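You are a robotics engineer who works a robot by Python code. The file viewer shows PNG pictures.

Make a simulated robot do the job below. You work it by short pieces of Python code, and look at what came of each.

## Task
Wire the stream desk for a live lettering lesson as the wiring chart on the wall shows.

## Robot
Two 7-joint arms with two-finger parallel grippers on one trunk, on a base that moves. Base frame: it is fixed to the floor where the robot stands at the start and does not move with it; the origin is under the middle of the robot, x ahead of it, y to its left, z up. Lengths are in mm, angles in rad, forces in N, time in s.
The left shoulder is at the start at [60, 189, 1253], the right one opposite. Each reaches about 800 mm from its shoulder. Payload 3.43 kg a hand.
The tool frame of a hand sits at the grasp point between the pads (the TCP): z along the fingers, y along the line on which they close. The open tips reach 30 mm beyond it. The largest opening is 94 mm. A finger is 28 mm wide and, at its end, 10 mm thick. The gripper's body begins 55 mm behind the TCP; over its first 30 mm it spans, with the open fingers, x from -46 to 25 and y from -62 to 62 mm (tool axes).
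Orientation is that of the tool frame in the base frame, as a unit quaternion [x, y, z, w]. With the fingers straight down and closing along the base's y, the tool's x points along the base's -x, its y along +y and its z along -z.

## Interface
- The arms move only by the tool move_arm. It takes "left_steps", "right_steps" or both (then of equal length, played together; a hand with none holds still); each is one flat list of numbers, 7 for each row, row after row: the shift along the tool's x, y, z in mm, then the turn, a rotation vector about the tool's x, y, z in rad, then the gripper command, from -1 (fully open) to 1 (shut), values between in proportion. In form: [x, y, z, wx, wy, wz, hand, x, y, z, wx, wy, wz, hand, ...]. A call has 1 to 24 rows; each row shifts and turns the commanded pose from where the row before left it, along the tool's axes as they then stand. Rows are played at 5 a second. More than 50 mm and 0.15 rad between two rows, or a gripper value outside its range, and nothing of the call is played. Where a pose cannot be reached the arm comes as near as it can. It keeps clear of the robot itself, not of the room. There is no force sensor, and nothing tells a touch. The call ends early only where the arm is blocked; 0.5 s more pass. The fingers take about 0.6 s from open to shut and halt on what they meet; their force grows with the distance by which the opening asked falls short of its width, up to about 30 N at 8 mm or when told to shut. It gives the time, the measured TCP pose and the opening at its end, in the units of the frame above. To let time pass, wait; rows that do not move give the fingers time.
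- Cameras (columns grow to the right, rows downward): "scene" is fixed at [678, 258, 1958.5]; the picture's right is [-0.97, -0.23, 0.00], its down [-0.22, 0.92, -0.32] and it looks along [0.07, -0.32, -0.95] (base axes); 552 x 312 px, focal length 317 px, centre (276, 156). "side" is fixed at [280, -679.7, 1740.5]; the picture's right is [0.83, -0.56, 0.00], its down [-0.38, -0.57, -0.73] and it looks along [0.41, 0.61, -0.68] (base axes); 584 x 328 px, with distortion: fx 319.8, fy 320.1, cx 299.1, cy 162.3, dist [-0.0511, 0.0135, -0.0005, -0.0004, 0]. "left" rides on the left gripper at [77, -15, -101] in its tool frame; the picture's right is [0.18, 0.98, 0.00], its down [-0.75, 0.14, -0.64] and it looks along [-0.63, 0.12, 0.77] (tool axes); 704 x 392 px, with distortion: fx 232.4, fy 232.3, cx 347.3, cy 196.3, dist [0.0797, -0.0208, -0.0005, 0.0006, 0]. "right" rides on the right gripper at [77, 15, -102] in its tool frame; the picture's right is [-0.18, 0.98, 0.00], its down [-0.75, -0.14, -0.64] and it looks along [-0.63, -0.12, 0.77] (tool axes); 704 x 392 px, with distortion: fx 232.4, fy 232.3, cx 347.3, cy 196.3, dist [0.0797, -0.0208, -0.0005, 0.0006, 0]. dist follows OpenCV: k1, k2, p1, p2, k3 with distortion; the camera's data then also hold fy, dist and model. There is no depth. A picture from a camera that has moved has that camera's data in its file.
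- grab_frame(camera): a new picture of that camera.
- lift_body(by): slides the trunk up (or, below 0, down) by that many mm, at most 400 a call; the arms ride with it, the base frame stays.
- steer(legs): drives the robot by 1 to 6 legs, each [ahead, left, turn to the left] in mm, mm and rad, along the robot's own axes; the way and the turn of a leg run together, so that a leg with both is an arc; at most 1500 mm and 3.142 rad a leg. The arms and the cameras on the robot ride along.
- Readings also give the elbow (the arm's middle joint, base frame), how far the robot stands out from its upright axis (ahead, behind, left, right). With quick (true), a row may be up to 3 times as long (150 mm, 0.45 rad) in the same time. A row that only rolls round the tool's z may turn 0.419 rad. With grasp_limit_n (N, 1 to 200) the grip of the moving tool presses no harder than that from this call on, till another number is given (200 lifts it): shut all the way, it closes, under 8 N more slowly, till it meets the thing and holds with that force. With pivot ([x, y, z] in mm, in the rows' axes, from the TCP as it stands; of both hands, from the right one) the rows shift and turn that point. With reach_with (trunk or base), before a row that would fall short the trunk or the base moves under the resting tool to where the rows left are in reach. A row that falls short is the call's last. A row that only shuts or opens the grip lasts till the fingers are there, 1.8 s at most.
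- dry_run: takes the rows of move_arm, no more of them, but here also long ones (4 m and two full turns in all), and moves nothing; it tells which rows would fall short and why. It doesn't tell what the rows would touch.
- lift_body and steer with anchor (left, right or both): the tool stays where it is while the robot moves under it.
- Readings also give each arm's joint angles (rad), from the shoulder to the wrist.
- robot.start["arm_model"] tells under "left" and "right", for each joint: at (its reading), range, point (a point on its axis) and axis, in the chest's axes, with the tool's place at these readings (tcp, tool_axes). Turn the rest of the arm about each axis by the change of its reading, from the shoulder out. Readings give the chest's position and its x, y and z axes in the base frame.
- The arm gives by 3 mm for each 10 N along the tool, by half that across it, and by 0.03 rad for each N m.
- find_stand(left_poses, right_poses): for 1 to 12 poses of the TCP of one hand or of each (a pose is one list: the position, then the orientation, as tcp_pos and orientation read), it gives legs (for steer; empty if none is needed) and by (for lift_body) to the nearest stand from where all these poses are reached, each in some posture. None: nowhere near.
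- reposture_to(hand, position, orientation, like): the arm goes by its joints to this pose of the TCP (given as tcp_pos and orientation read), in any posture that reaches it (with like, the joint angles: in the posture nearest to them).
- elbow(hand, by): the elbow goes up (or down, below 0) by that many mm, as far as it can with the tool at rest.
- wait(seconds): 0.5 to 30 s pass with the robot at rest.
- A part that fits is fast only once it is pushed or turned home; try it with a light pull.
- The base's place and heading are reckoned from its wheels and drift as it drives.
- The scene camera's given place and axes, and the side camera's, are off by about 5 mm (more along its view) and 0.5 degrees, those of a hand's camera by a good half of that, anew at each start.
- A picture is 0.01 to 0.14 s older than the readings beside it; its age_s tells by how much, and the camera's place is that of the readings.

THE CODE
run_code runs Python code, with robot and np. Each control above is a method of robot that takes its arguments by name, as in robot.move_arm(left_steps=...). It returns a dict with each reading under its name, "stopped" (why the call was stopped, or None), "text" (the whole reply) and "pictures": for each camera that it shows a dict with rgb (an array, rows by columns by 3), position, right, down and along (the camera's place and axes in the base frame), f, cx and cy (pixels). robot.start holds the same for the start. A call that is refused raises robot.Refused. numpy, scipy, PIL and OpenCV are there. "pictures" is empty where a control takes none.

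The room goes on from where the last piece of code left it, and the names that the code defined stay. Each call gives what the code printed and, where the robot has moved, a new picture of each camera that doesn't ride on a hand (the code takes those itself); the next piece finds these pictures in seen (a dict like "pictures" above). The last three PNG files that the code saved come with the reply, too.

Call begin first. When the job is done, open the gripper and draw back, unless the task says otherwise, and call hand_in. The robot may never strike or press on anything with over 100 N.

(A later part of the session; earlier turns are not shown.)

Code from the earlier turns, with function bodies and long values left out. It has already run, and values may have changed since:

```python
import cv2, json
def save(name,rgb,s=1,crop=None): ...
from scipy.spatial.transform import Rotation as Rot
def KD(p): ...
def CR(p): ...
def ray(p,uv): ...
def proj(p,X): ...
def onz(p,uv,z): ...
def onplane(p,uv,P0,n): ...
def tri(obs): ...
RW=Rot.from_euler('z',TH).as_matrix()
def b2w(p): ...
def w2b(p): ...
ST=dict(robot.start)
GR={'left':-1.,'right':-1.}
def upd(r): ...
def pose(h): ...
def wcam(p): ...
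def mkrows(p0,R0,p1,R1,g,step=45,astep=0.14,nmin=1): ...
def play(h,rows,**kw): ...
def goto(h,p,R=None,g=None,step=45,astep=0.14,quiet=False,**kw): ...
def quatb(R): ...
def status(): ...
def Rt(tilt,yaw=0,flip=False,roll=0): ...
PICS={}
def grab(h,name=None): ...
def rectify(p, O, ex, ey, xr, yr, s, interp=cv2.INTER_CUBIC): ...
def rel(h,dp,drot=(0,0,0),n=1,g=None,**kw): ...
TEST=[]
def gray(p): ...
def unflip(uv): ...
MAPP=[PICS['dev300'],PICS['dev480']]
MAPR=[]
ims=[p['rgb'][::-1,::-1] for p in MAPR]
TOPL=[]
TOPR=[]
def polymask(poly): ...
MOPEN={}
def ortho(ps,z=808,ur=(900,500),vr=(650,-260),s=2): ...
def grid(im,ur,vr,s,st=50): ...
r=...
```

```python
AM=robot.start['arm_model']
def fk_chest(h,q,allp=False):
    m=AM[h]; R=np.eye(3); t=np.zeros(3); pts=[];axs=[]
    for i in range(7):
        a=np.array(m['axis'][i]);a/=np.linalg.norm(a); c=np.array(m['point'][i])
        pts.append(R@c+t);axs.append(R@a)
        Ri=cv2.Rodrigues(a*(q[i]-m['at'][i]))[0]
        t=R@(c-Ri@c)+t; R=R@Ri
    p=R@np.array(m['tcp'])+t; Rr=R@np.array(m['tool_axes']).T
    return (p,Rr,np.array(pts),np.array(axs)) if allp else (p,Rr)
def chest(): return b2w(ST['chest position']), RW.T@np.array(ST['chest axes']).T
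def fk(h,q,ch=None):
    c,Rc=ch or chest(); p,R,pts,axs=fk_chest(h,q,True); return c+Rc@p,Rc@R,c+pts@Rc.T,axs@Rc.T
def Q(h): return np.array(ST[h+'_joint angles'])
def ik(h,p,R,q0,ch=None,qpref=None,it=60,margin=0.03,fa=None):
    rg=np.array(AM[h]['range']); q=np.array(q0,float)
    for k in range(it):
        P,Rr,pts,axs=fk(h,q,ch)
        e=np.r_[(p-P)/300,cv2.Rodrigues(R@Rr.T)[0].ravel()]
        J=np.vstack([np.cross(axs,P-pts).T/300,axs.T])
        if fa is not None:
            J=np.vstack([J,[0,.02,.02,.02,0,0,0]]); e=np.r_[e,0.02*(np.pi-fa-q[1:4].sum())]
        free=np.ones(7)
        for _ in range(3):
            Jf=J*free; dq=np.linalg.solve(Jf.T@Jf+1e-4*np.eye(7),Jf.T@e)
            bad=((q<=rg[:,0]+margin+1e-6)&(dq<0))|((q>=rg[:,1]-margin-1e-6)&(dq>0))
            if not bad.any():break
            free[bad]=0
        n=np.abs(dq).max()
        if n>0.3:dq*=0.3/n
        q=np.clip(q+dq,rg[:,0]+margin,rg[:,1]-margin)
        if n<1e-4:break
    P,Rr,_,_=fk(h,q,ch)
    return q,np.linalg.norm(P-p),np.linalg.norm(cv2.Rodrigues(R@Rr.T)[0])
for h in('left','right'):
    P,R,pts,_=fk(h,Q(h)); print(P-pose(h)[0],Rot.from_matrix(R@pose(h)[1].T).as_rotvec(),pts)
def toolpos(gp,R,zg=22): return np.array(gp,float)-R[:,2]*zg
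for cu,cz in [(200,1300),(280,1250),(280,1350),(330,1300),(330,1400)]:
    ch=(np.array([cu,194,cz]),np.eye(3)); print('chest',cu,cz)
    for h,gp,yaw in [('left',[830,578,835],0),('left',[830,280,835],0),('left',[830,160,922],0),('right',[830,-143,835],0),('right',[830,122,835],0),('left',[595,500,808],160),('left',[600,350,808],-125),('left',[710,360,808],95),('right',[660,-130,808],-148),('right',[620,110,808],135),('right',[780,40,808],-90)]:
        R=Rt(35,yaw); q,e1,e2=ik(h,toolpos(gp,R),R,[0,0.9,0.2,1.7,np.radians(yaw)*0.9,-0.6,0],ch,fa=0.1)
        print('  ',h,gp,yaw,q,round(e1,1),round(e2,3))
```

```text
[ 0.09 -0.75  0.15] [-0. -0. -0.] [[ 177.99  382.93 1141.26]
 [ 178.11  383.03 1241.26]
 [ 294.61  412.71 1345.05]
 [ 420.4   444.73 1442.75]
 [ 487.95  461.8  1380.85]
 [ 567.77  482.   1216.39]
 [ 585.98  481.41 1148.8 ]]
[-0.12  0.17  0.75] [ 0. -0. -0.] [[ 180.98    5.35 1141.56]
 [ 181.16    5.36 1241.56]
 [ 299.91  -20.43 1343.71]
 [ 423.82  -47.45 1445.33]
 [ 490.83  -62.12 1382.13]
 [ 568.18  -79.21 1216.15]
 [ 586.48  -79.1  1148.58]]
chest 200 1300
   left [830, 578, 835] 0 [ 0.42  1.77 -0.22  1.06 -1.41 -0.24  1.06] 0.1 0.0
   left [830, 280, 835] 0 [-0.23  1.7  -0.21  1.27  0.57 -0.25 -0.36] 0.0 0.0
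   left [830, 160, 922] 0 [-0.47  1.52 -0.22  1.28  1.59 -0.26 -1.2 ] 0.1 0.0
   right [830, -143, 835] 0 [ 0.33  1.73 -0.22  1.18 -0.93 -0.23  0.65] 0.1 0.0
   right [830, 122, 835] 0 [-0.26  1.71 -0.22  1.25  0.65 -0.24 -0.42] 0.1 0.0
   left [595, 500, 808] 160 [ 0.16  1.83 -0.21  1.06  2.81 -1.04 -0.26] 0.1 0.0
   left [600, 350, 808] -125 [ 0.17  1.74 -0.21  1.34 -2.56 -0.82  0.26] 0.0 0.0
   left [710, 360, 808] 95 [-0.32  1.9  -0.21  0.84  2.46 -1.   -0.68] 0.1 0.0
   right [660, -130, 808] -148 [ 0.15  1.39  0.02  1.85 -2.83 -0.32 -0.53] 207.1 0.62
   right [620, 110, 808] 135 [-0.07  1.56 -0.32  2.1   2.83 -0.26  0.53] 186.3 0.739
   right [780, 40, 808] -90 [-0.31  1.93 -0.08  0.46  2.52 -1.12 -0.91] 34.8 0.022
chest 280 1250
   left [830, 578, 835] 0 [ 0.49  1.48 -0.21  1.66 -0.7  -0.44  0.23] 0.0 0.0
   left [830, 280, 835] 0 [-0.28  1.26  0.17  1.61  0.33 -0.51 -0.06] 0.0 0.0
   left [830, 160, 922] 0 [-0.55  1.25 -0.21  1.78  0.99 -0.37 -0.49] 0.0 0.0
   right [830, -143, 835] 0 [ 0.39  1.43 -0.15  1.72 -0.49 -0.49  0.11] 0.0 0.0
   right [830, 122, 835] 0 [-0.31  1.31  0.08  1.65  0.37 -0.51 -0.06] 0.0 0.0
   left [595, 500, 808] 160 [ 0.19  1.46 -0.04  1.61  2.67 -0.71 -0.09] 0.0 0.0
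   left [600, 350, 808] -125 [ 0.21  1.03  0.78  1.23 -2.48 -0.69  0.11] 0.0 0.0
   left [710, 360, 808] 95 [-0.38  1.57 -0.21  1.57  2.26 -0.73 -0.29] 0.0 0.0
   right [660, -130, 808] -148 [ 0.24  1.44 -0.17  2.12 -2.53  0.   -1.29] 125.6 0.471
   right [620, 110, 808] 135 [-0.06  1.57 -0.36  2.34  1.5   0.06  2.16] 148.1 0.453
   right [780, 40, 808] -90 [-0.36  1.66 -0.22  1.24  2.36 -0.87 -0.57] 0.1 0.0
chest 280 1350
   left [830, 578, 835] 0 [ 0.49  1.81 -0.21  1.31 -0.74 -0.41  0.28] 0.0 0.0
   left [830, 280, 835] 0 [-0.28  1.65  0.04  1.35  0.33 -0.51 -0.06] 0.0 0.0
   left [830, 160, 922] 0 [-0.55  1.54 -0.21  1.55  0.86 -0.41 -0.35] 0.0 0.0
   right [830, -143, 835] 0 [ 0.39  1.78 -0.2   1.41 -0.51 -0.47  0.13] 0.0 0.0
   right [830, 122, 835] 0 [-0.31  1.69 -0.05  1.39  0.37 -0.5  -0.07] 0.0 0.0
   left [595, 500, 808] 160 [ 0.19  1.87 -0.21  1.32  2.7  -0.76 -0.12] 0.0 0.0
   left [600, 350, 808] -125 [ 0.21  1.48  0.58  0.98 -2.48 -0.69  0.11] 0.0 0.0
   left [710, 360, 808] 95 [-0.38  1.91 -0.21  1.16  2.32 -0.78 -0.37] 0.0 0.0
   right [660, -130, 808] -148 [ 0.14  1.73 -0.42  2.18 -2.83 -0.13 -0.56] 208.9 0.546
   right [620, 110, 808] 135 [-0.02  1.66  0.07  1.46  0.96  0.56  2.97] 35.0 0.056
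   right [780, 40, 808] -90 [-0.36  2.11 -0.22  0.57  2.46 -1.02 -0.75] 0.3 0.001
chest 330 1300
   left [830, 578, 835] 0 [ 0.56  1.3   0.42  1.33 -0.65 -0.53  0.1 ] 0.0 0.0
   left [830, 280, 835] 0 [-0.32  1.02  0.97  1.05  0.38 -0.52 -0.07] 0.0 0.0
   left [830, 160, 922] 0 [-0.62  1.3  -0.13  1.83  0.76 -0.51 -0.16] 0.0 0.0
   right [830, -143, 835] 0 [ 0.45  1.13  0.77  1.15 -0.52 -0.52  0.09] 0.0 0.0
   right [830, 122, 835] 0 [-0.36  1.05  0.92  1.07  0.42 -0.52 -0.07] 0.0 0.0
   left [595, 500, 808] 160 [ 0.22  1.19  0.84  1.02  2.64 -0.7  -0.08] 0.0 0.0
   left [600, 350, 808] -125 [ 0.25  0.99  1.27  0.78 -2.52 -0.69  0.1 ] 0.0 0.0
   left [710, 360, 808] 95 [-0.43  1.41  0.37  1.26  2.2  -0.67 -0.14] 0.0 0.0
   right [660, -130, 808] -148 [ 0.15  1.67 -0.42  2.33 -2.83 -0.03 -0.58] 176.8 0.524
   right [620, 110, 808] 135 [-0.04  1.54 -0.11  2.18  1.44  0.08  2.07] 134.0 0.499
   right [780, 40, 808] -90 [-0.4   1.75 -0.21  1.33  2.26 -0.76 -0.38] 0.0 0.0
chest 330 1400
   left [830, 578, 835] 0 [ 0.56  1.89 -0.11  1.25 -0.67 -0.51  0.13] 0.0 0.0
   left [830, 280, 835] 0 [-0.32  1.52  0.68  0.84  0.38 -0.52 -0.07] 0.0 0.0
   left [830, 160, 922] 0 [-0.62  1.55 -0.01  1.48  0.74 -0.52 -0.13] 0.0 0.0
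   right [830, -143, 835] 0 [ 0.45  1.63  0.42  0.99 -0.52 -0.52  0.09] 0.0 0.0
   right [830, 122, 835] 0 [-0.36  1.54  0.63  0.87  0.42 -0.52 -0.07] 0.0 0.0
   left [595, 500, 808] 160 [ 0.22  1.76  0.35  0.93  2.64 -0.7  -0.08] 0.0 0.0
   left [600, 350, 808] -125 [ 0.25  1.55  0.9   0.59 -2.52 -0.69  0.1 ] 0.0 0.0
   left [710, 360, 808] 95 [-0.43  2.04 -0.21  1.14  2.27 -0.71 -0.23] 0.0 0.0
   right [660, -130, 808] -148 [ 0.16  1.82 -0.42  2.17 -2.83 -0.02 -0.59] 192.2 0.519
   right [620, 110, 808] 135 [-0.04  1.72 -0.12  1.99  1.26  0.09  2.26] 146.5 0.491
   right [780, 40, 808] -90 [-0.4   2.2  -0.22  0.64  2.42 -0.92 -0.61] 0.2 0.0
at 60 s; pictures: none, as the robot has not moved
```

```python
def repost(h,p,R,q0=None,fa=0.1,yaw=0):
    s=1 if h=='left' else -1
    if q0 is None: q0=[0,1.0,0.4,1.6,s*np.radians(yaw)*0.9,-0.6,0]
    q,e1,e2=ik(h,np.array(p,float),R,q0,fa=fa)
    print('like',q,round(e1,1),round(e2,3))
    r=upd(robot.reposture_to(hand=h,position=w2b(p).tolist(),orientation=quatb(R),like=[float(x) for x in q]))
    print(h,pose(h)[0],Q(h),ST['t'])
    return r
def goto(h,p,R=None,g=None,step=45,astep=0.14,quiet=False,**kw):
    p0,R0=pose(h)
    if R is None:R=R0
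    if g is not None: GR[h]=g
    rows=mkrows(p0,R0,np.array(p,float),R,GR[h],step,astep)
    for i in range(0,len(rows),24):
        r=upd(robot.move_arm(**{h+'_steps':[float(x) for row in rows[i:i+24] for x in row]},**kw))
        short=[k for k in r if 'out of reach' in k]
        if r['stopped'] or short: break
    p1,R1=pose(h); er=Rot.from_matrix(R1@R.T).as_rotvec()
    bad=bool(r['stopped']) or bool(short) or np.linalg.norm(p1-p)>10 or np.linalg.norm(er)>0.04
    if bad or not quiet: print('!!' if bad else '',h,'at',p1,'err',p1-p,'rot',np.round(er,3).tolist(),'w',ST[h+'_grip_width'],'q',Q(h),'t',ST['t'],[r[k] for k in short])
    if bad and kw.get('strict',True): raise RuntimeError('move fell short')
    return r
def upd(r):
    for k in list(ST):
        if k not in r and k not in ('arm_model',) and 'tcp_pos' not in k and ('reach' in k or 'short' in k): del ST[k]
    for k,v in r.items():
        if k not in('pictures',): ST[k]=v
    if r.get('stopped'): print('STOPPED:',r['stopped'])
    return r
def grab(h,name=None):
    r=robot.grab_frame(camera=h); p=wcam(r['pictures'][h])
    if h in('left','right'): p['tcp']=pose(h); p['hand']=h; p['w']=ST[h+'_grip_width']
    if name: PICS[name]=p
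    return p
repost('left',[620,480,1020],Rt(0),q0=[0,0.9,0,1.8,0,0.4,0],fa=0.5)
repost('right',[620,-80,1020],Rt(0),q0=[0,0.9,0,1.8,0,0.4,0],fa=0.5)
TOPL=[];TOPR=[]
for P in [[610,500,950],[610,380,950],[610,260,950],[690,250,950],[690,370,950],[690,470,950]]:
    goto('left',P,Rt(0),quiet=True); TOPL.append(grab('left'))
goto('left',[620,480,1020],Rt(0))
for P in [[610,-120,950],[610,0,950],[610,120,950],[700,150,950],[700,20,950],[700,-100,950]]:
    goto('right',P,Rt(0),quiet=True); TOPR.append(grab('right'))
goto('right',[620,-80,1020],Rt(0))
save('ortho.png',grid(ortho(TOPL+TOPR),(900,500),(650,-260),2))
```

```text
like [ 0.21  0.97 -0.21  1.76 -0.    0.63 -0.22] 0.0 0.0
left [ 619.95  479.46 1020.7 ] [ 0.21  0.98 -0.24  1.77 -0.    0.62 -0.21] 63.5
like [ 0.2   0.97 -0.21  1.78  0.    0.61 -0.2 ] 0.0 0.0
right [ 618.65  -79.98 1019.8 ] [ 0.2   0.97 -0.24  1.8  -0.    0.61 -0.19] 66.7
 left at [ 618.9   476.41 1021.7 ] err [-1.1  -3.59  1.7 ] rot [0.001, -0.004, 0.001] w 94.1 q [ 0.2   0.93 -0.1   1.71  0.    0.6  -0.21] t 75.4 []
 right at [ 620.87  -78.36 1017.8 ] err [ 0.87  1.64 -2.2 ] rot [-0.002, -0.002, 0.003] w 94.0 q [ 0.2   0.91 -0.06  1.71  0.    0.58 -0.19] t 83.3 []
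at 83 s; pictures: scene, side, ortho.png
```

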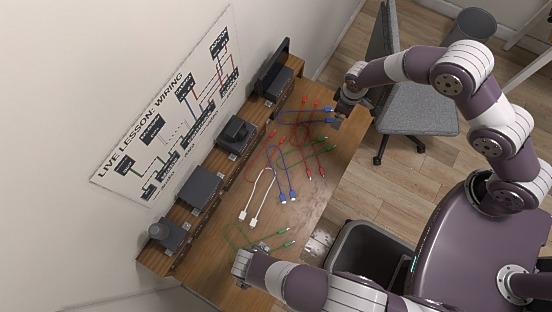

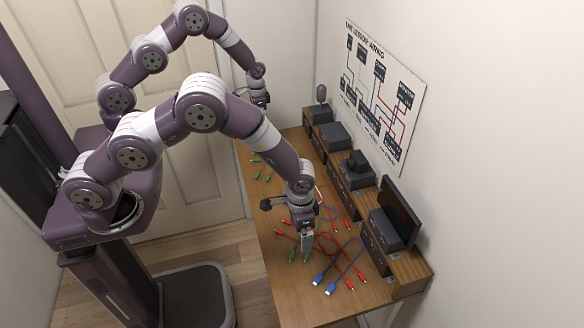

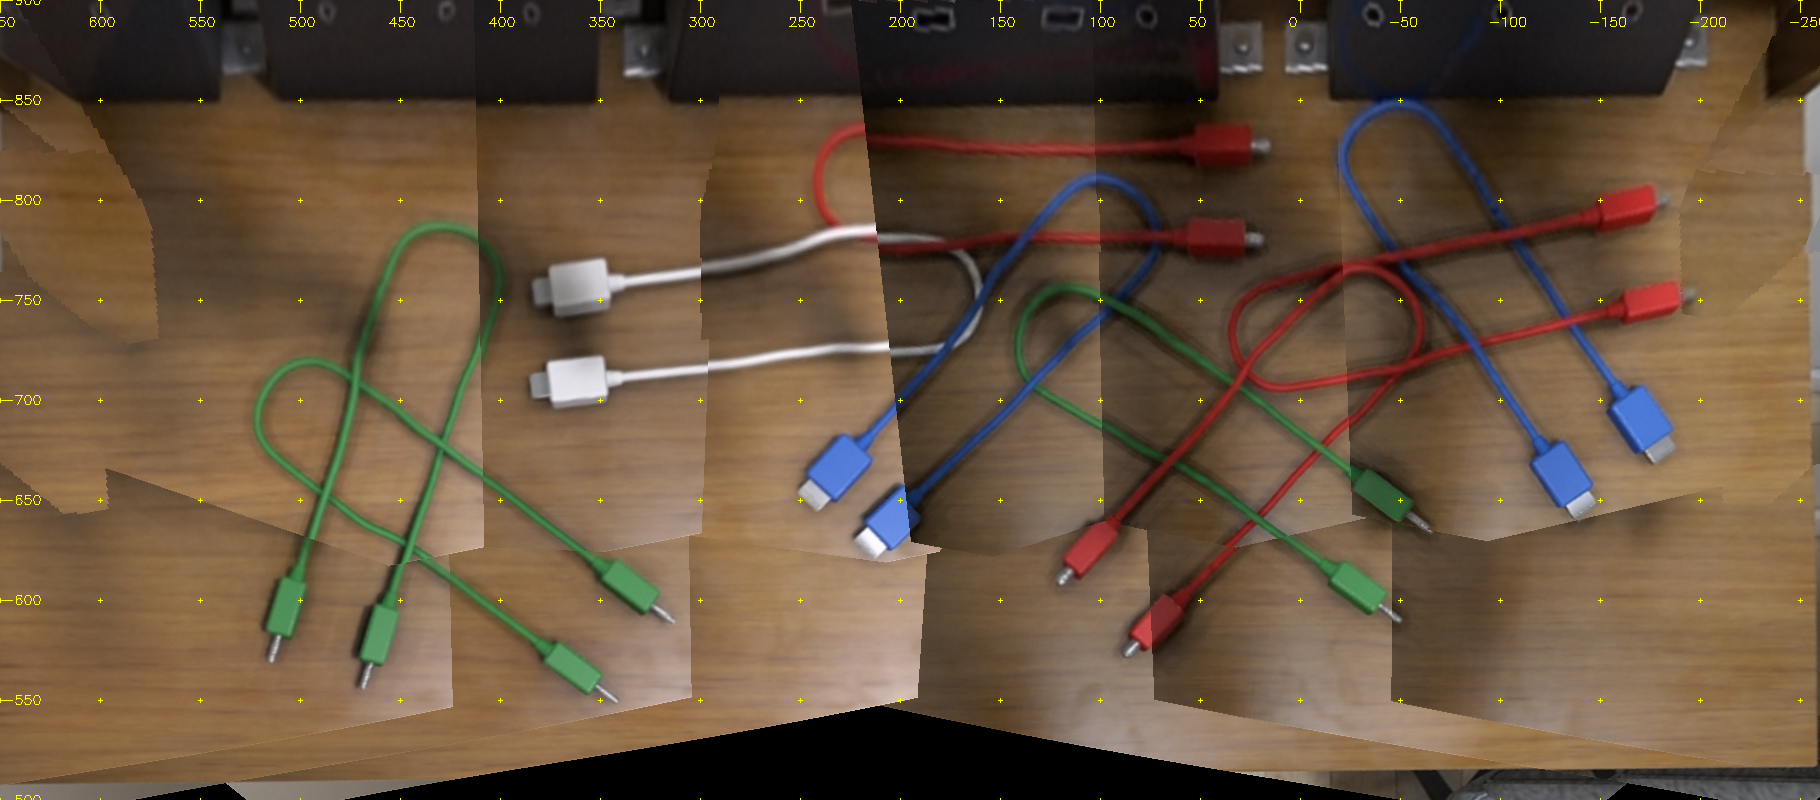

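```python
r=upd(robot.steer(legs=[[180,0,0]],anchor='both'))
print(r['text']); print(chest(),pose('left')[0],pose('right')[0])
save('side.png',robot.grab_frame(camera='side')['pictures']['side']['rgb'],3)
```

```text
t: 87.3
left_tcp_pos: [723.0, 275.9, 1021.0]
left_orientation: [0.148, 0.989, 0.0, -0.001]
left_grip_width: 94.1
left_joint angles: [0.33, 0.56, 0.134, 2.339, -0.003, 0.106, -0.333]
left_elbow: [657.7, 272.2, 1490.9]
right_tcp_pos: [562.7, -255.7, 1018.2]
right_orientation: [0.147, 0.989, 0.0, -0.001]
right_grip_width: 94.0
right_joint angles: [0.325, 0.548, 0.176, 2.323, 0.002, 0.096, -0.323]
right_elbow: [514.0, -221.1, 1488.1]
trunk travel left (down, up): [-830.0, 160.0]
robot x, y, heading: [332.2, 101.8, -0.292]
stands out: [369.0, 257.0, 341.0, 338.0]
chest position: [336.1, 101.6, 1257.8]
chest axes: [[0.9579, -0.2871, -0.0014], [0.2871, 0.9579, 0.0], [0.0014, -0.0004, 1.0]]
(array([ 291.46,  195.8 , 1257.8 ]), array([[ 1.  , -0.01,  0.  ],
       [ 0.01,  1.  ,  0.  ],
       [-0.  ,  0.  ,  1.  ]])) [ 610.13  476.02 1021.  ] [ 612.98  -79.22 1018.2 ]
at 87 s; pictures: scene, side, side.png
```

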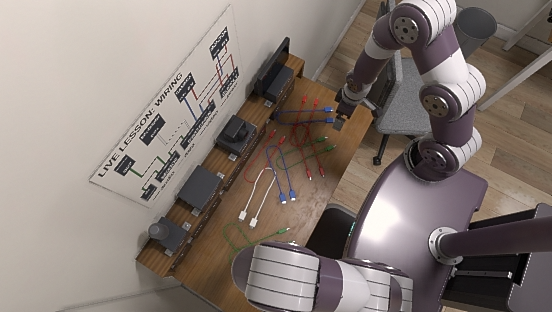

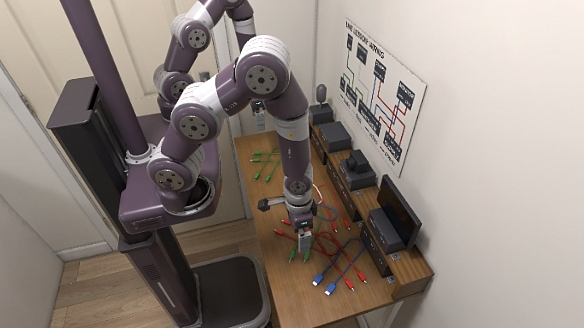

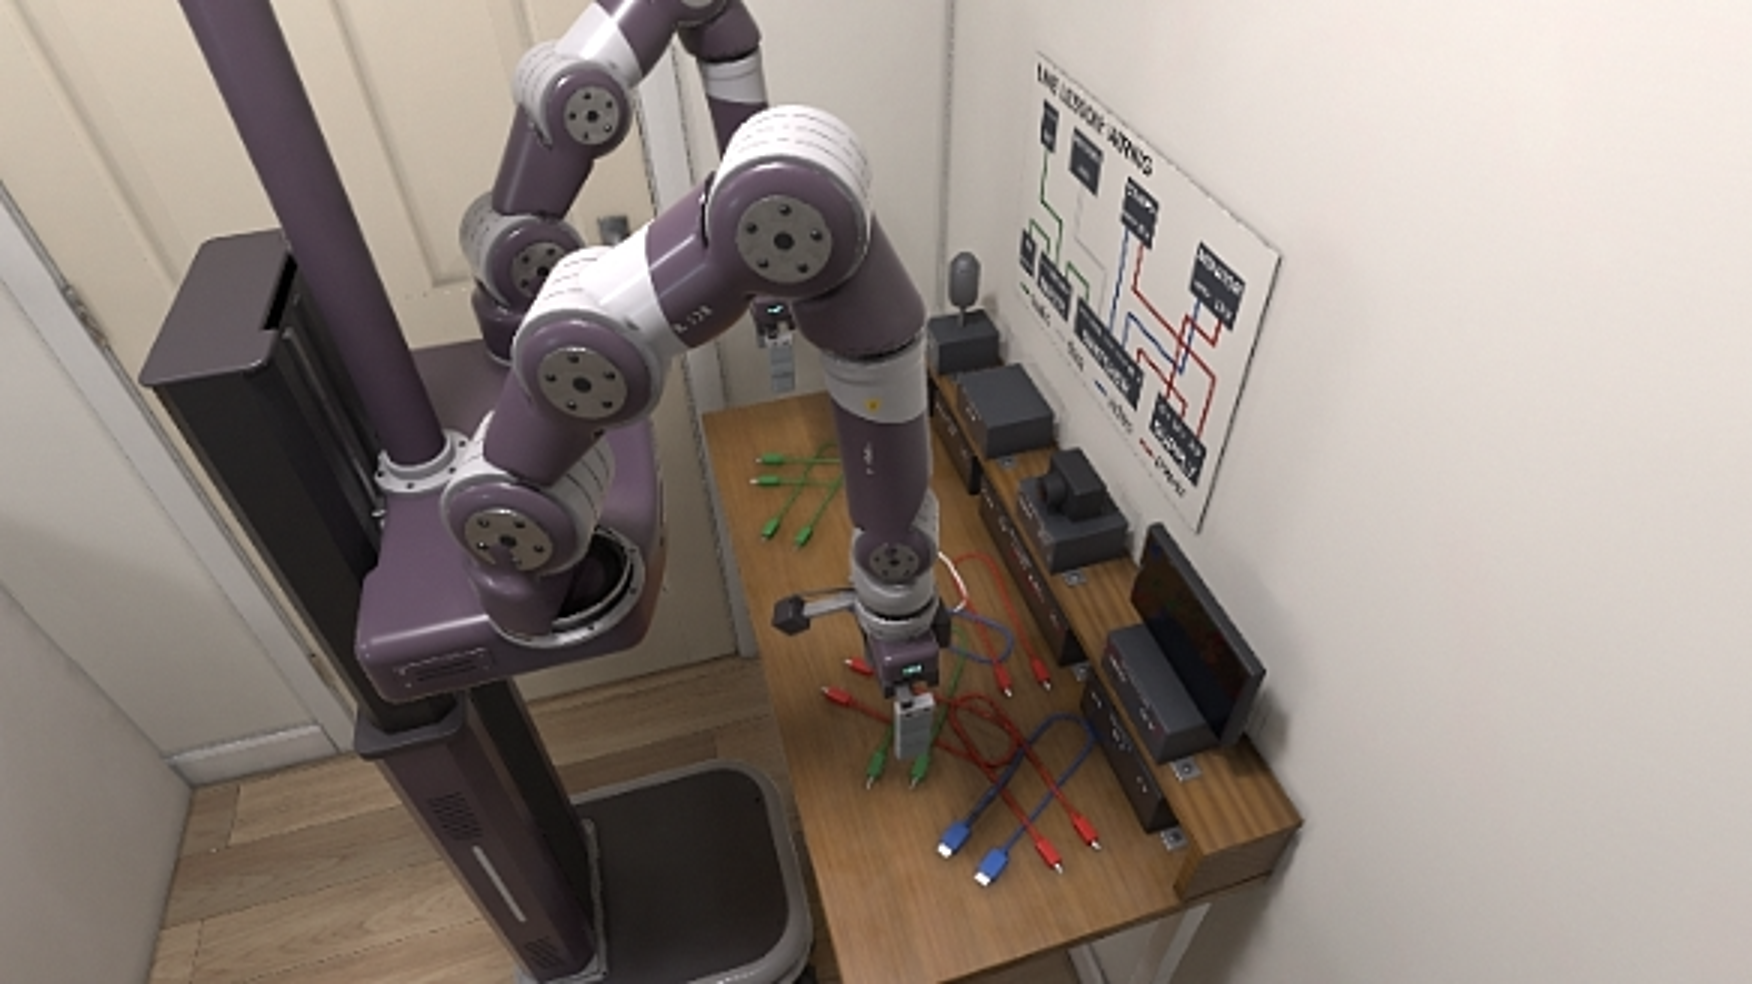

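```python
for p in MAPP+MAPR+TOPL+TOPR+TEST: p['ep']=0
repost('left',[720,480,1000],Rt(35))
repost('right',[700,-100,1020],Rt(35))
M1=[]
for P,R in [([790,560,950],Rt(40,10)),([795,530,880],Rt(35,0)),([770,470,900],Rt(35,35)),([790,470,980],Rt(40,-5)),([780,440,880],Rt(35,-35)),([800,400,880],Rt(35,5)),([780,350,970],Rt(45,-10)),([760,300,890],Rt(35,30)),([790,270,880],Rt(35,-10)),([760,250,950],Rt(35,-40)),([780,170,970],Rt(40,0)),([780,180,890],Rt(35,-15))]:
    goto('left',P,R,quiet=True); M1.append(grab('left')); print(Q('left'))
goto('left',[720,480,1000],Rt(35))
```

```text
like [ 0.35  0.31  0.9   1.84 -0.41 -0.52  0.07] 0.0 0.0
left [ 720.07  479.45 1000.1 ] [ 0.35  0.34  0.79  1.92 -0.41 -0.52  0.06] 88.9
like [ 0.44  0.24  0.81  1.99 -0.51 -0.52  0.09] 0.0 0.0
right [ 699.6   -99.68 1018.7 ] [ 0.44  0.66 -0.01  2.5  -0.42 -0.62 -0.01] 90.6
[ 0.45  0.69  0.63  1.66 -0.37 -0.54  0.1 ]
[ 0.41  0.92  0.59  1.49 -0.51 -0.48  0.11]
[ 0.05  0.83  0.68  1.59  0.59 -0.57 -0.04]
[ 0.31  0.58  0.68  1.73 -0.5  -0.56  0.12]
[ 0.35  0.97  0.56  1.51 -1.1  -0.56  0.17]
[ 0.01  0.86  0.75  1.45  0.08 -0.54 -0.01]
[-0.04  0.54  0.85  1.73 -0.14 -0.76 -0.01]
[-0.44  0.88  0.65  1.54  1.05 -0.57 -0.11]
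[-0.29  0.85  0.78  1.42  0.12 -0.53 -0.01]
[-0.19  0.62  0.73  1.66 -0.63 -0.5   0.13]
[-0.62  0.69  0.64  1.56  0.86 -0.51 -0.3 ]
[-0.51  0.84  0.76  1.35  0.33 -0.44 -0.1 ]
 left at [721.62 479.82 998.9 ] err [ 1.62 -0.18 -1.1 ] rot [-0.002, 0.0, -0.004] w 94.1 q [ 0.36  0.32  0.86  1.87 -0.43 -0.52  0.07] t 109.6 []
at 110 s; pictures: scene, side
```

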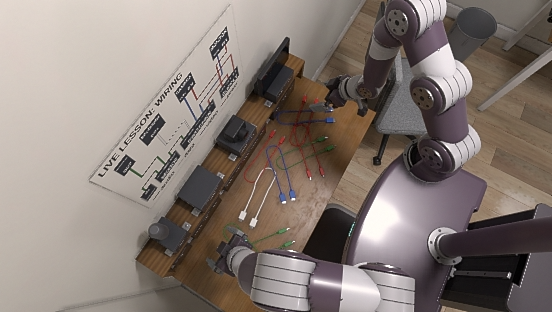

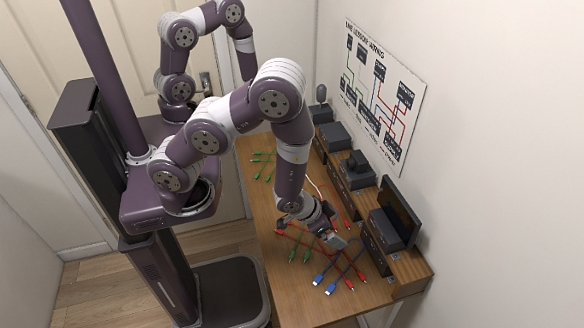

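```python
M2=[]
for P,R in [([790,-150,960],Rt(40,-10)),([795,-120,885],Rt(35,0)),([770,-80,900],Rt(35,-35)),([790,-80,980],Rt(40,5)),([780,-50,885],Rt(35,35)),([800,-10,885],Rt(35,-5)),([780,40,970],Rt(45,10)),([760,70,890],Rt(35,-30)),([790,120,885],Rt(35,10)),([760,120,950],Rt(35,40)),([785,150,975],Rt(40,0)),([780,200,890],Rt(35,15))]:
    goto('right',P,R,quiet=True); M2.append(grab('right'))
goto('right',[720,-80,1000],Rt(35))
for p in M1+M2: p['ep']=1
import pickle
pickle.dump(dict(MAPP=MAPP,MAPR=MAPR,TOPL=TOPL,TOPR=TOPR,M1=M1,M2=M2,TEST=TEST),open('map.pkl','wb'))
# rectified device fronts
def front(ps,u,vr,zr,s=4):
    acc=0;ws=0
    for p in ps:
        im=rectify(p,[u,0,0],[0,1,0],[0,0,1],vr,zr,s).astype(np.float32)
        q=dict(p); q['rgb']=(1-MOPEN[p['hand']]).astype(np.float32)
        m=rectify(q,[u,0,0],[0,1,0],[0,0,1],vr,zr,s,cv2.INTER_LINEAR)>0.99
        V,Z=np.meshgrid(np.arange(vr[0],vr[1],-1/s),np.arange(zr[0],zr[1],-1/s))
        d=(u-p['position'][0])**2+(V-p['position'][1])**2+(Z-p['position'][2])**2
        w=m*(3e4/d)**8; acc=acc+im*w[...,None];ws=ws+w
    return (acc/(ws[...,None]+1e-20)).clip(0,255).astype(np.uint8)
a=grid(front(M1,848,(650,200),(980,790)),(980,790),(650,200),4)
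b=grid(front(M2,848,(230,-220),(980,790)),(980,790),(230,-220),4)
save('front.png',np.vstack([a,b]))
```

```text
right at [ 719.32  -79.09 1001.2 ] err [-0.68  0.91  1.2 ] rot [0.001, 0.001, 0.001] w 94.0 q [ 0.34  0.65  0.32  2.24 -0.31 -0.67 -0.03] t 128.4 []
at 128 s; pictures: scene, side, front.png
```

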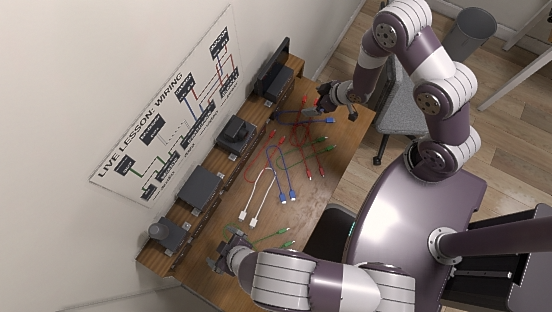

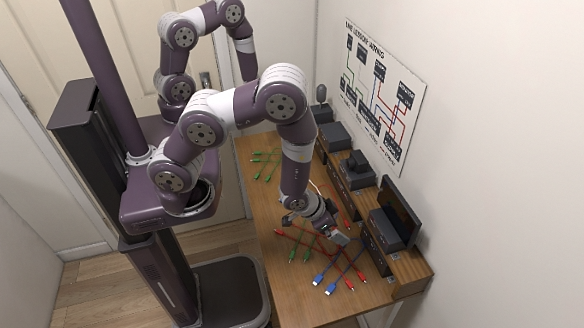

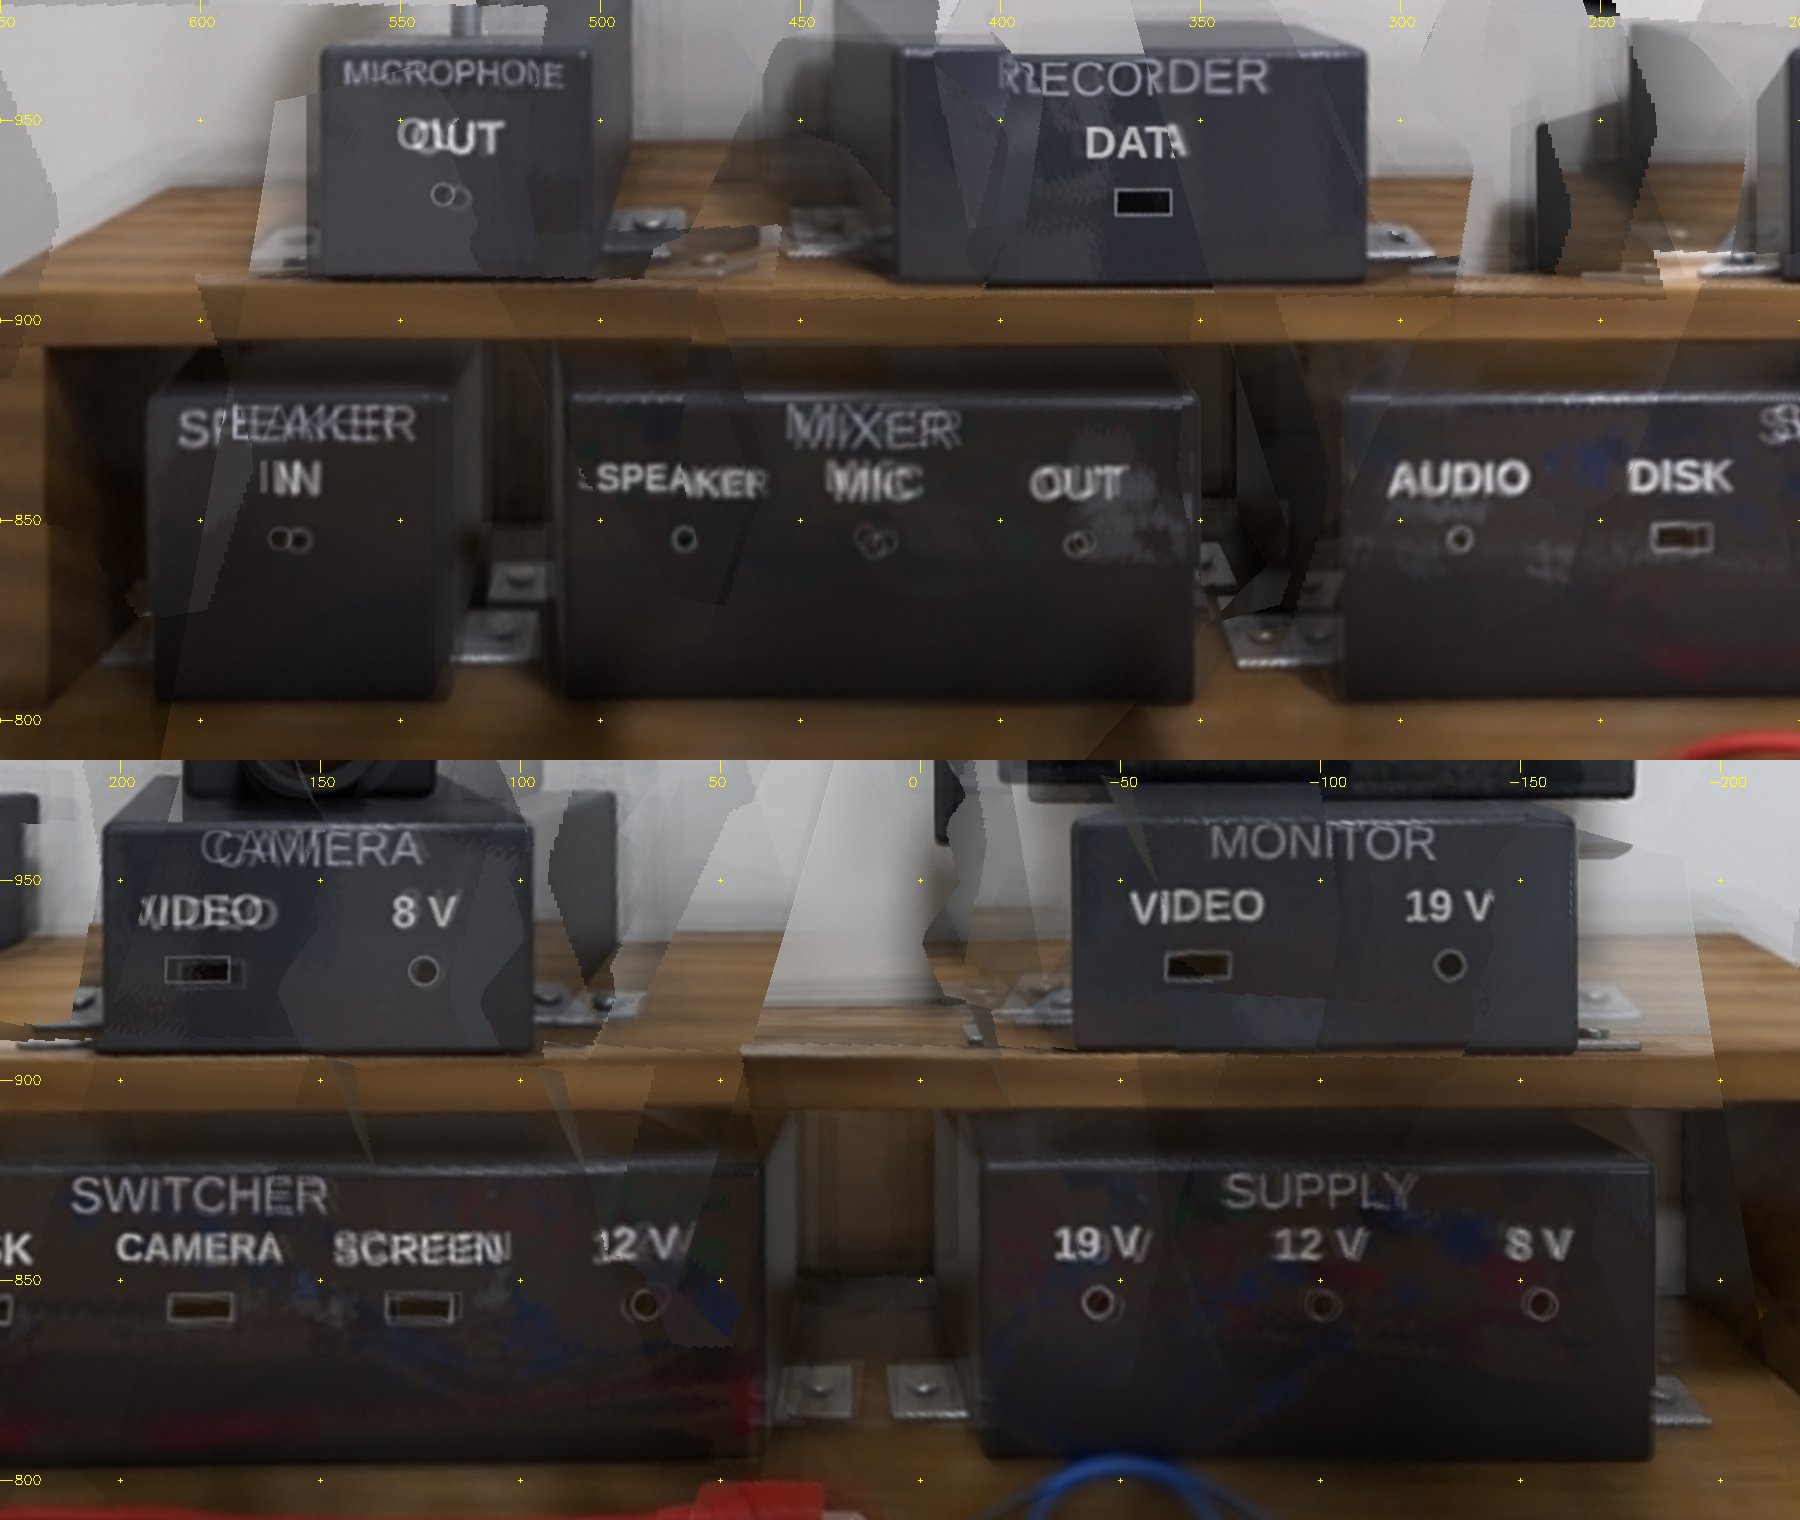

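```python
from scipy.sparse import lil_matrix
from scipy.ndimage import gaussian_filter
SOCK0={'SPK_IN':(577,845,'a'),'MX_SPK':(479,845,'a'),'MX_MIC':(431,845,'a'),'MX_OUT':(381,845,'a'),'SW_AUD':(285,845,'a'),'SW_DISK':(229,845,'u'),'SW_CAM':(179,844,'h'),'SW_SCR':(124,844,'h'),'SW_12':(69,844,'p'),'SU_19':(-45,844,'p'),'SU_12':(-100,844,'p'),'SU_8':(-155,844,'p'),
 'MIC_OUT':(537,930,'a'),'REC':(364,929,'u'),'CAM_VID':(180,928,'h'),'CAM_8':(124,928,'p'),'MON_VID':(-69,928,'h'),'MON_19':(-132,928,'p')}
LW={'SPK_IN':9,'MX_SPK':24,'MX_MIC':12,'MX_OUT':13,'SW_AUD':19,'SW_DISK':14,'SW_CAM':22,'SW_SCR':22,'SW_12':13,'SU_19':13,'SU_12':13,'SU_8':10,'MIC_OUT':13,'REC':14,'CAM_VID':18,'CAM_8':10,'MON_VID':18,'MON_19':13}
SPX=3.
def projf(p,P):
    c=(P-p['position'])@CR(p).T
    K,D=KD(p); z=np.maximum(c[...,2],1e-3); x=c[...,0]/z;y=c[...,1]/z;r2=x*x+y*y
    k=1+D[0]*r2+D[1]*r2*r2
    xd=x*k+2*D[2]*x*y+D[3]*(r2+2*x*x); yd=y*k+D[2]*(r2+2*y*y)+2*D[3]*x*y
    uv=np.stack([K[0,0]*xd+K[0,2],K[1,1]*yd+K[1,2]],-1)
    uv[(r2>3.4)|(c[...,2]<1)]=-1000
    return uv
def getg(p):
    if 'g' not in p: p['g']=np.asarray(p['rgb']).astype(np.float32).mean(2)
    return p['g']
def getm(p):
    if 'm' not in p: p['m']=MOPEN[p['hand']].astype(np.float32)
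    return p['m']
def patch(p,L,ext=0):
    s=L.get('s',SPX)
    nx=int(round((L['a']+ext)*s));ny=int(round((L['b']+ext)*s))
    X,Y=np.meshgrid(np.arange(-nx,nx+1)/s,np.arange(-ny,ny+1)/s)
    uv=projf(p,L['X']+X[...,None]*L['ex']+Y[...,None]*L['ey']).astype(np.float32)
    im=cv2.remap(getg(p),uv[...,0],uv[...,1],cv2.INTER_CUBIC,borderMode=cv2.BORDER_REPLICATE)
    m=cv2.remap(getm(p),uv[...,0],uv[...,1],cv2.INTER_NEAREST,borderMode=cv2.BORDER_CONSTANT,borderValue=1)
    return im,m
def hp(im,L): return im-cv2.GaussianBlur(im,(0,0),2.5*L.get('s',SPX))
def socktpl(kind,a,b):
    nx=int(round(a*SPX));ny=int(round(b*SPX)); X,Y=np.meshgrid(np.arange(-nx,nx+1)/SPX,np.arange(-ny,ny+1)/SPX)
    if kind in'ap': d=np.hypot(X,Y)-{'a':2.6,'p':3.45}[kind]
    else: d=np.maximum(np.abs(X)-{'u':6.7,'h':7.8}[kind],np.abs(Y)-3.0)
    t=np.exp(-d*d/(2*0.55**2))-0.25*(d<0); return t.astype(np.float32)
LM={}
EV=np.array([0,-1.,0]);EZ=np.array([0,0,-1.])
for n,(v,z,k) in SOCK0.items():
    a={'a':5,'p':6,'u':9,'h':10}[k];b={'a':5,'p':6,'u':5.5,'h':5.5}[k]
    LM[n]=dict(X=np.array([848.,v,z]),ex=EV,ey=EZ,a=a,b=b,kind=k,fixed=True); LM[n]['T']=hp(socktpl(k,a,b),LM[n])
    LM[n+'_l']=dict(X=np.array([848.,v,z+15.]),ex=EV,ey=EZ,a=LW[n],b=6,kind='l')
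for n,(v,z,a) in dict(tSPK=(576,873,31),tMIX=(432,873,23),tSW=(180,872,33),tSU=(-100,872,25),tMIC=(537,961,29),tREC=(365,960,34),tCAM=(152,958,28),tMON=(-101,959,30)).items():
    LM[n+'a']=dict(X=np.array([848.,v+a/2,z]),ex=EV,ey=EZ,a=round(a/2),b=6,kind='t');LM[n+'b']=dict(X=np.array([848.,v-a/2,z]),ex=EV,ey=EZ,a=round(a/2),b=6,kind='t')
def res_at(p,L):
    uv=projf(p,np.array([L['X'],L['X']+L['ex'],L['X']+L['ey']]))
    if (uv<-500).any() or not(4<uv[0,0]<700 and 4<uv[0,1]<388): return 0,uv[0]
    return np.linalg.svd(uv[1:]-uv[0])[1][1],uv[0]
def match(p,L,ext,thr=0.6,minres=0.45):
    r,uv0=res_at(p,L)
    if r<minres or 'T' not in L: return None
    s=L.get('s',SPX); im,m=patch(p,L,ext); T=L['T']
    e=(im.shape[0]-T.shape[0])//2; ex=(im.shape[1]-T.shape[1])//2
    if m[e:e+T.shape[0],ex:ex+T.shape[1]].mean()>0.02: return None
    c=cv2.matchTemplate(hp(im,L),T,cv2.TM_CCOEFF_NORMED)
    j,i=np.unravel_index(c.argmax(),c.shape)
    if c[j,i]<thr or j in(0,c.shape[0]-1) or i in(0,c.shape[1]-1): return None
    g=np.array([c[j,i+1]-c[j,i-1],c[j+1,i]-c[j-1,i]])/2
    hxy=(c[j+1,i+1]+c[j-1,i-1]-c[j+1,i-1]-c[j-1,i+1])/4
    H=np.array([[c[j,i+1]+c[j,i-1]-2*c[j,i],hxy],[hxy,c[j+1,i]+c[j-1,i]-2*c[j,i]]])
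    if np.linalg.eigvalsh(H).max()>=0: return None
    d=np.clip(-np.linalg.solve(H,g),-1,1)
    dx=(i+d[0]-ex)/s;dy=(j+d[1]-e)/s
    return projf(p,(L['X']+dx*L['ex']+dy*L['ey'])[None])[0],c[j,i],(dx,dy)
ALL=M1+M2+MAPP+MAPR+TOPL+TOPR
for p in ALL: p['nom']=(p['position'].copy(),CR(p).copy())
n=0
for p in ALL:
    out=[(k,match(p,L,8,0.55,0.6)) for k,L in LM.items()]; out=[(k,np.round(m[2],1).tolist()) for k,m in out if m]
    print(p['hand'][0],p['ep'],out)
```

```text
l 1 [('SPK_IN', [0.9, 1.1]), ('MX_SPK', [-1.0, -0.0]), ('MX_MIC', [0.9, -0.6]), ('MIC_OUT', [1.5, -0.4])]
l 1 [('SPK_IN', [1.7, 0.0]), ('MX_MIC', [2.6, -0.6]), ('MX_OUT', [2.8, -0.8]), ('REC', [0.5, -2.5])]
l 1 [('MX_SPK', [0.1, 1.2]), ('MX_OUT', [2.1, 0.3]), ('REC', [-0.2, -0.5])]
l 1 [('SPK_IN', [-1.2, 1.9]), ('MX_SPK', [-3.0, 1.5]), ('MX_MIC', [-0.4, 1.5]), ('MX_OUT', [0.1, 1.2]), ('SW_AUD', [0.2, 0.9]), ('REC', [-2.0, -1.0])]
l 1 [('SPK_IN', [-3.1, -0.5]), ('MX_MIC', [-2.7, -0.9]), ('MX_OUT', [-2.9, -0.9])]
l 1 [('SPK_IN', [-2.7, 2.2]), ('MX_MIC', [-0.6, 1.5]), ('MX_OUT', [-0.1, 1.3]), ('SW_AUD', [-0.7, 0.8]), ('SW_DISK', [-1.9, 0.4])]
l 1 [('SPK_IN', [-4.6, 2.8]), ('MX_SPK', [-5.0, 2.0]), ('MX_MIC', [-2.1, 1.5]), ('MX_OUT', [-1.4, 1.2]), ('SW_AUD', [-1.9, 0.4]), ('SW_DISK', [-3.2, -0.2]), ('SW_CAM', [1.3, -1.7]), ('SW_SCR', [0.4, -2.2]), ('SW_12', [-0.8, -2.7]), ('MIC_OUT', [-3.3, 1.0]), ('REC', [-3.4, -0.7]), ('CAM_VID', [2.2, -2.5]), ('CAM_8', [-0.8, -2.7])]
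l 1 [('MX_OUT', [1.2, 0.4]), ('SW_DISK', [0.1, -1.0]), ('SW_CAM', [4.8, -2.4])]
l 1 [('MX_SPK', [-1.9, 0.5]), ('MX_MIC', [0.4, 0.2]), ('MX_OUT', [0.6, -0.0]), ('SW_AUD', [0.0, -0.4]), ('SW_DISK', [-0.8, -0.7]), ('SW_SCR', [4.4, -2.4]), ('SW_12', [4.5, -2.6])]
l 1 [('MX_OUT', [-2.4, 0.3]), ('SW_AUD', [-3.4, 0.4]), ('SW_DISK', [-4.4, 0.2]), ('SW_CAM', [-0.2, -0.8]), ('REC', [-4.2, -0.8]), ('CAM_VID', [1.2, -1.6]), ('CAM_8', [-1.3, -1.4])]
l 1 [('MX_MIC', [-4.4, 3.4]), ('MX_OUT', [-3.1, 2.8]), ('SW_AUD', [-2.5, 1.8]), ('SW_DISK', [-2.9, 1.1]), ('SW_CAM', [2.4, -0.6]), ('SW_SCR', [2.4, -1.2]), ('SW_12', [1.9, -1.7]), ('REC', [-4.6, 0.5]), ('CAM_VID', [3.3, -1.7]), ('CAM_8', [1.1, -2.0])]
l 1 [('MX_OUT', [-5.0, 0.7]), ('SW_AUD', [-4.0, 0.4]), ('SW_CAM', [1.4, -1.0]), ('SW_SCR', [1.8, -1.1]), ('SU_19', [2.2, -1.6]), ('SU_12', [1.4, -1.7]), ('SU_8', [0.6, -1.9]), ('REC', [-6.2, -2.0]), ('MON_VID', [0.5, -2.5]), ('MON_19', [0.4, -2.4])]
r 1 [('SU_19', [2.3, -0.1]), ('SU_12', [1.5, -0.8]), ('SU_8', [0.6, -1.5]), ('MON_19', [0.5, -0.8])]
r 1 [('SW_12', [-1.4, 1.2]), ('SU_12', [-0.1, -0.0]), ('SU_8', [-0.7, -0.4])]
r 1 [('SU_12', [-2.0, -0.5]), ('SU_8', [-3.6, -1.0])]
r 1 [('SW_SCR', [1.5, 1.1]), ('SW_12', [1.6, 0.6]), ('SU_19', [2.1, -0.7]), ('SU_12', [1.4, -1.4]), ('SU_8', [0.5, -2.0]), ('CAM_8', [-0.4, 0.7]), ('MON_VID', [0.5, -0.8])]
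r 1 [('SW_12', [0.9, 1.6]), ('SU_19', [1.9, 0.9]), ('SU_8', [0.7, 0.2])]
r 1 [('SW_CAM', [1.7, 0.8]), ('SW_SCR', [1.2, 0.4]), ('SU_19', [-0.6, -0.7]), ('SU_8', [-3.6, -1.5]), ('CAM_8', [-0.2, 0.6])]
r 1 [('SW_AUD', [-4.6, 3.8]), ('SW_DISK', [-4.7, 3.1]), ('SW_CAM', [0.9, 1.4]), ('SW_SCR', [1.0, 0.9]), ('SW_12', [0.9, 0.3]), ('SU_19', [0.3, -1.0]), ('SU_12', [-1.0, -1.6]), ('SU_8', [-2.6, -2.2]), ('CAM_VID', [1.2, 0.9]), ('MON_VID', [-1.3, -0.7]), ('MON_19', [-1.9, -1.1])]
r 1 [('SW_CAM', [-1.2, 0.5]), ('SW_12', [-2.5, -0.4]), ('CAM_VID', [-0.7, 0.3])]
r 1 [('SW_CAM', [-1.4, 2.2]), ('SW_SCR', [-1.2, 1.6]), ('SU_19', [-5.0, -0.8]), ('MON_VID', [-7.2, 0.8])]
r 1 [('SW_CAM', [3.0, -0.0]), ('SW_SCR', [3.0, -0.8]), ('SW_12', [2.4, -1.7]), ('CAM_VID', [3.3, -0.7]), ('CAM_8', [1.7, -1.0])]
r 1 [('SW_AUD', [-2.2, 4.9]), ('SW_DISK', [-2.8, 4.1]), ('SW_CAM', [2.3, 2.3]), ('SW_SCR', [2.3, 1.6]), ('SW_12', [1.7, 0.9]), ('SU_19', [0.7, -0.4]), ('SU_12', [-0.5, -1.3]), ('SU_8', [-2.2, -1.8]), ('REC', [-5.1, 4.3]), ('CAM_VID', [2.8, 1.6]), ('CAM_8', [0.8, 1.1]), ('MON_VID', [-1.0, -0.7]), ('MON_19', [-1.5, -1.2])]
r 1 [('MX_MIC', [-6.9, 4.4]), ('MX_OUT', [-5.5, 4.0]), ('SW_DISK', [-5.4, 2.5]), ('SW_CAM', [-0.4, 1.0]), ('SW_12', [-1.9, -0.1])]
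l 0 [('SPK_IN', [-4.3, 2.4]), ('MX_SPK', [-4.5, 1.6]), ('MX_MIC', [-1.4, 1.3]), ('MX_OUT', [-0.7, 1.0]), ('SW_AUD', [-1.1, 0.2]), ('SW_DISK', [-2.1, -0.2]), ('SW_CAM', [2.3, -1.6]), ('SW_SCR', [1.5, -2.0]), ('SW_12', [0.4, -2.4]), ('MIC_OUT', [-2.6, 0.6]), ('CAM_8', [0.2, -2.4])]
l 0 [('SPK_IN', [0.5, 2.2]), ('MX_SPK', [-1.5, 1.8]), ('MX_MIC', [0.5, 1.4]), ('MX_OUT', [0.3, 1.0]), ('SW_AUD', [-2.2, 0.4]), ('MIC_OUT', [1.1, 1.5])]
l 0 [('SPK_IN', [0.7, 0.2]), ('MX_SPK', [-1.4, -0.5]), ('MX_MIC', [0.5, -0.8]), ('MX_OUT', [0.1, -1.1])]
l 0 [('SPK_IN', [-2.2, 1.8]), ('MX_SPK', [-3.6, 0.9]), ('MX_MIC', [-1.3, 0.6]), ('SW_AUD', [-3.2, -0.7]), ('SW_DISK', [-5.2, -1.2])]
l 0 [('SPK_IN', [-1.0, 4.5]), ('MX_SPK', [-1.6, 3.1]), ('MX_MIC', [1.2, 2.5]), ('MX_OUT', [1.7, 1.8]), ('SW_AUD', [0.4, 0.5]), ('REC', [-0.4, 0.4])]
l 0 [('SPK_IN', [-3.0, 0.6]), ('MX_SPK', [-4.7, 0.1]), ('MX_OUT', [-2.7, -0.3]), ('SW_DISK', [-6.7, -1.2]), ('SW_CAM', [-3.3, -2.5]), ('SW_SCR', [-5.0, -2.7]), ('SW_12', [-7.0, -2.9]), ('MIC_OUT', [-2.3, -0.1]), ('CAM_8', [-6.3, -2.1])]
l 0 [('SPK_IN', [-3.8, 3.5]), ('MX_SPK', [-4.1, 2.8]), ('SW_AUD', [-1.4, 1.2]), ('SW_CAM', [1.5, -0.7]), ('SW_SCR', [0.4, -1.1]), ('MIC_OUT', [-2.4, 2.1])]
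l 0 [('MX_SPK', [-7.6, 1.8]), ('MX_MIC', [-4.1, 1.6]), ('MX_OUT', [-2.8, 1.4]), ('SW_DISK', [-3.0, 0.6]), ('SW_CAM', [2.1, -0.6]), ('SW_12', [1.1, -1.2]), ('SU_19', [-0.1, -1.7])]
l 0 [('MX_OUT', [-5.8, 4.8]), ('SW_AUD', [-4.1, 3.1]), ('SW_DISK', [-4.1, 2.1]), ('SW_CAM', [1.0, 0.0]), ('SW_SCR', [0.8, -1.0]), ('SW_12', [-0.0, -2.0]), ('REC', [-7.7, 2.0]), ('CAM_VID', [1.5, -1.0])]
l 0 [('SW_AUD', [-2.4, 0.7]), ('SW_DISK', [-3.1, 0.4]), ('SW_CAM', [1.7, -1.0]), ('SW_SCR', [1.1, -1.3]), ('SW_12', [0.0, -1.6]), ('SU_19', [-2.2, -2.2]), ('SU_12', [-4.6, -2.6]), ('SU_8', [-7.2, -2.8]), ('MON_19', [-6.4, -1.3])]
r 0 [('MX_SPK', [-7.7, 6.1]), ('MX_MIC', [-4.6, 5.6]), ('MX_OUT', [-3.6, 5.0]), ('SW_AUD', [-3.5, 4.1]), ('SW_DISK', [-4.3, 3.6]), ('SW_CAM', [0.5, 2.1]), ('SW_SCR', [0.1, 1.5]), ('SW_12', [-0.7, 1.0]), ('SU_19', [-2.4, -0.1]), ('REC', [-6.0, 3.6]), ('CAM_VID', [1.1, 1.6]), ('MON_VID', [-4.1, 0.3])]
r 0 [('MX_MIC', [-2.7, 3.9]), ('MX_OUT', [-2.0, 3.4]), ('SW_AUD', [-2.2, 2.8]), ('SW_CAM', [2.0, 0.7]), ('SW_SCR', [1.8, 0.5]), ('SW_12', [1.2, -0.1]), ('SU_19', [0.4, -1.0]), ('REC', [-4.9, 2.2]), ('MON_VID', [-1.2, -0.8])]
r 0 [('SW_DISK', [-3.3, 1.7]), ('SW_CAM', [1.4, 0.1]), ('SW_SCR', [0.8, -0.5]), ('SW_12', [0.1, -1.1]), ('SU_19', [-1.6, -2.4]), ('SU_12', [-3.2, -3.1]), ('SU_8', [-5.2, -3.6]), ('CAM_VID', [1.7, 0.3]), ('MON_VID', [-3.7, -1.7]), ('MON_19', [-4.6, -2.2])]
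r 0 [('SW_CAM', [0.2, 1.4]), ('SW_SCR', [-0.0, 1.1]), ('SU_19', [-0.9, 0.3]), ('SU_8', [-3.2, -0.4]), ('CAM_VID', [0.7, 0.9])]
r 0 [('SW_AUD', [-7.4, 6.2]), ('SW_DISK', [-6.6, 5.6]), ('SW_CAM', [-0.2, 3.8]), ('SW_SCR', [0.5, 3.1]), ('SW_12', [1.0, 2.4]), ('SU_19', [1.6, 0.9]), ('SU_12', [0.8, 0.3]), ('SU_8', [-0.4, -0.3]), ('CAM_VID', [-0.0, 2.6]), ('CAM_8', [-1.1, 2.3]), ('MON_VID', [-0.0, 1.0])]
r 0 [('SW_SCR', [1.5, 2.5]), ('SW_12', [1.3, 2.1]), ('SU_19', [1.0, 1.1]), ('SU_12', [-0.0, 0.6]), ('SU_8', [-1.4, 0.1])]
r 0 [('SU_19', [3.4, -1.6]), ('SU_12', [1.8, -2.1]), ('SU_8', [0.1, -2.7]), ('MON_19', [-0.0, -0.8])]
r 0 [('SW_SCR', [4.0, 0.7]), ('SW_12', [4.0, 0.1]), ('SU_19', [4.0, -0.9]), ('SU_8', [2.1, -1.8])]
l 0 []
l 0 [('CAM_8', [-3.6, -6.3])]
l 0 []
l 0 []
l 0 [('CAM_8', [-3.0, -4.2])]
l 0 []
r 0 [('CAM_VID', [1.3, -0.7]), ('CAM_8', [-0.6, -1.1])]
r 0 []
r 0 [('REC', [-4.6, -0.4])]
r 0 [('REC', [-6.3, 0.7])]
r 0 []
r 0 [('CAM_8', [-0.9, -2.2])]
at 128 s; pictures: none, as the robot has not moved
```

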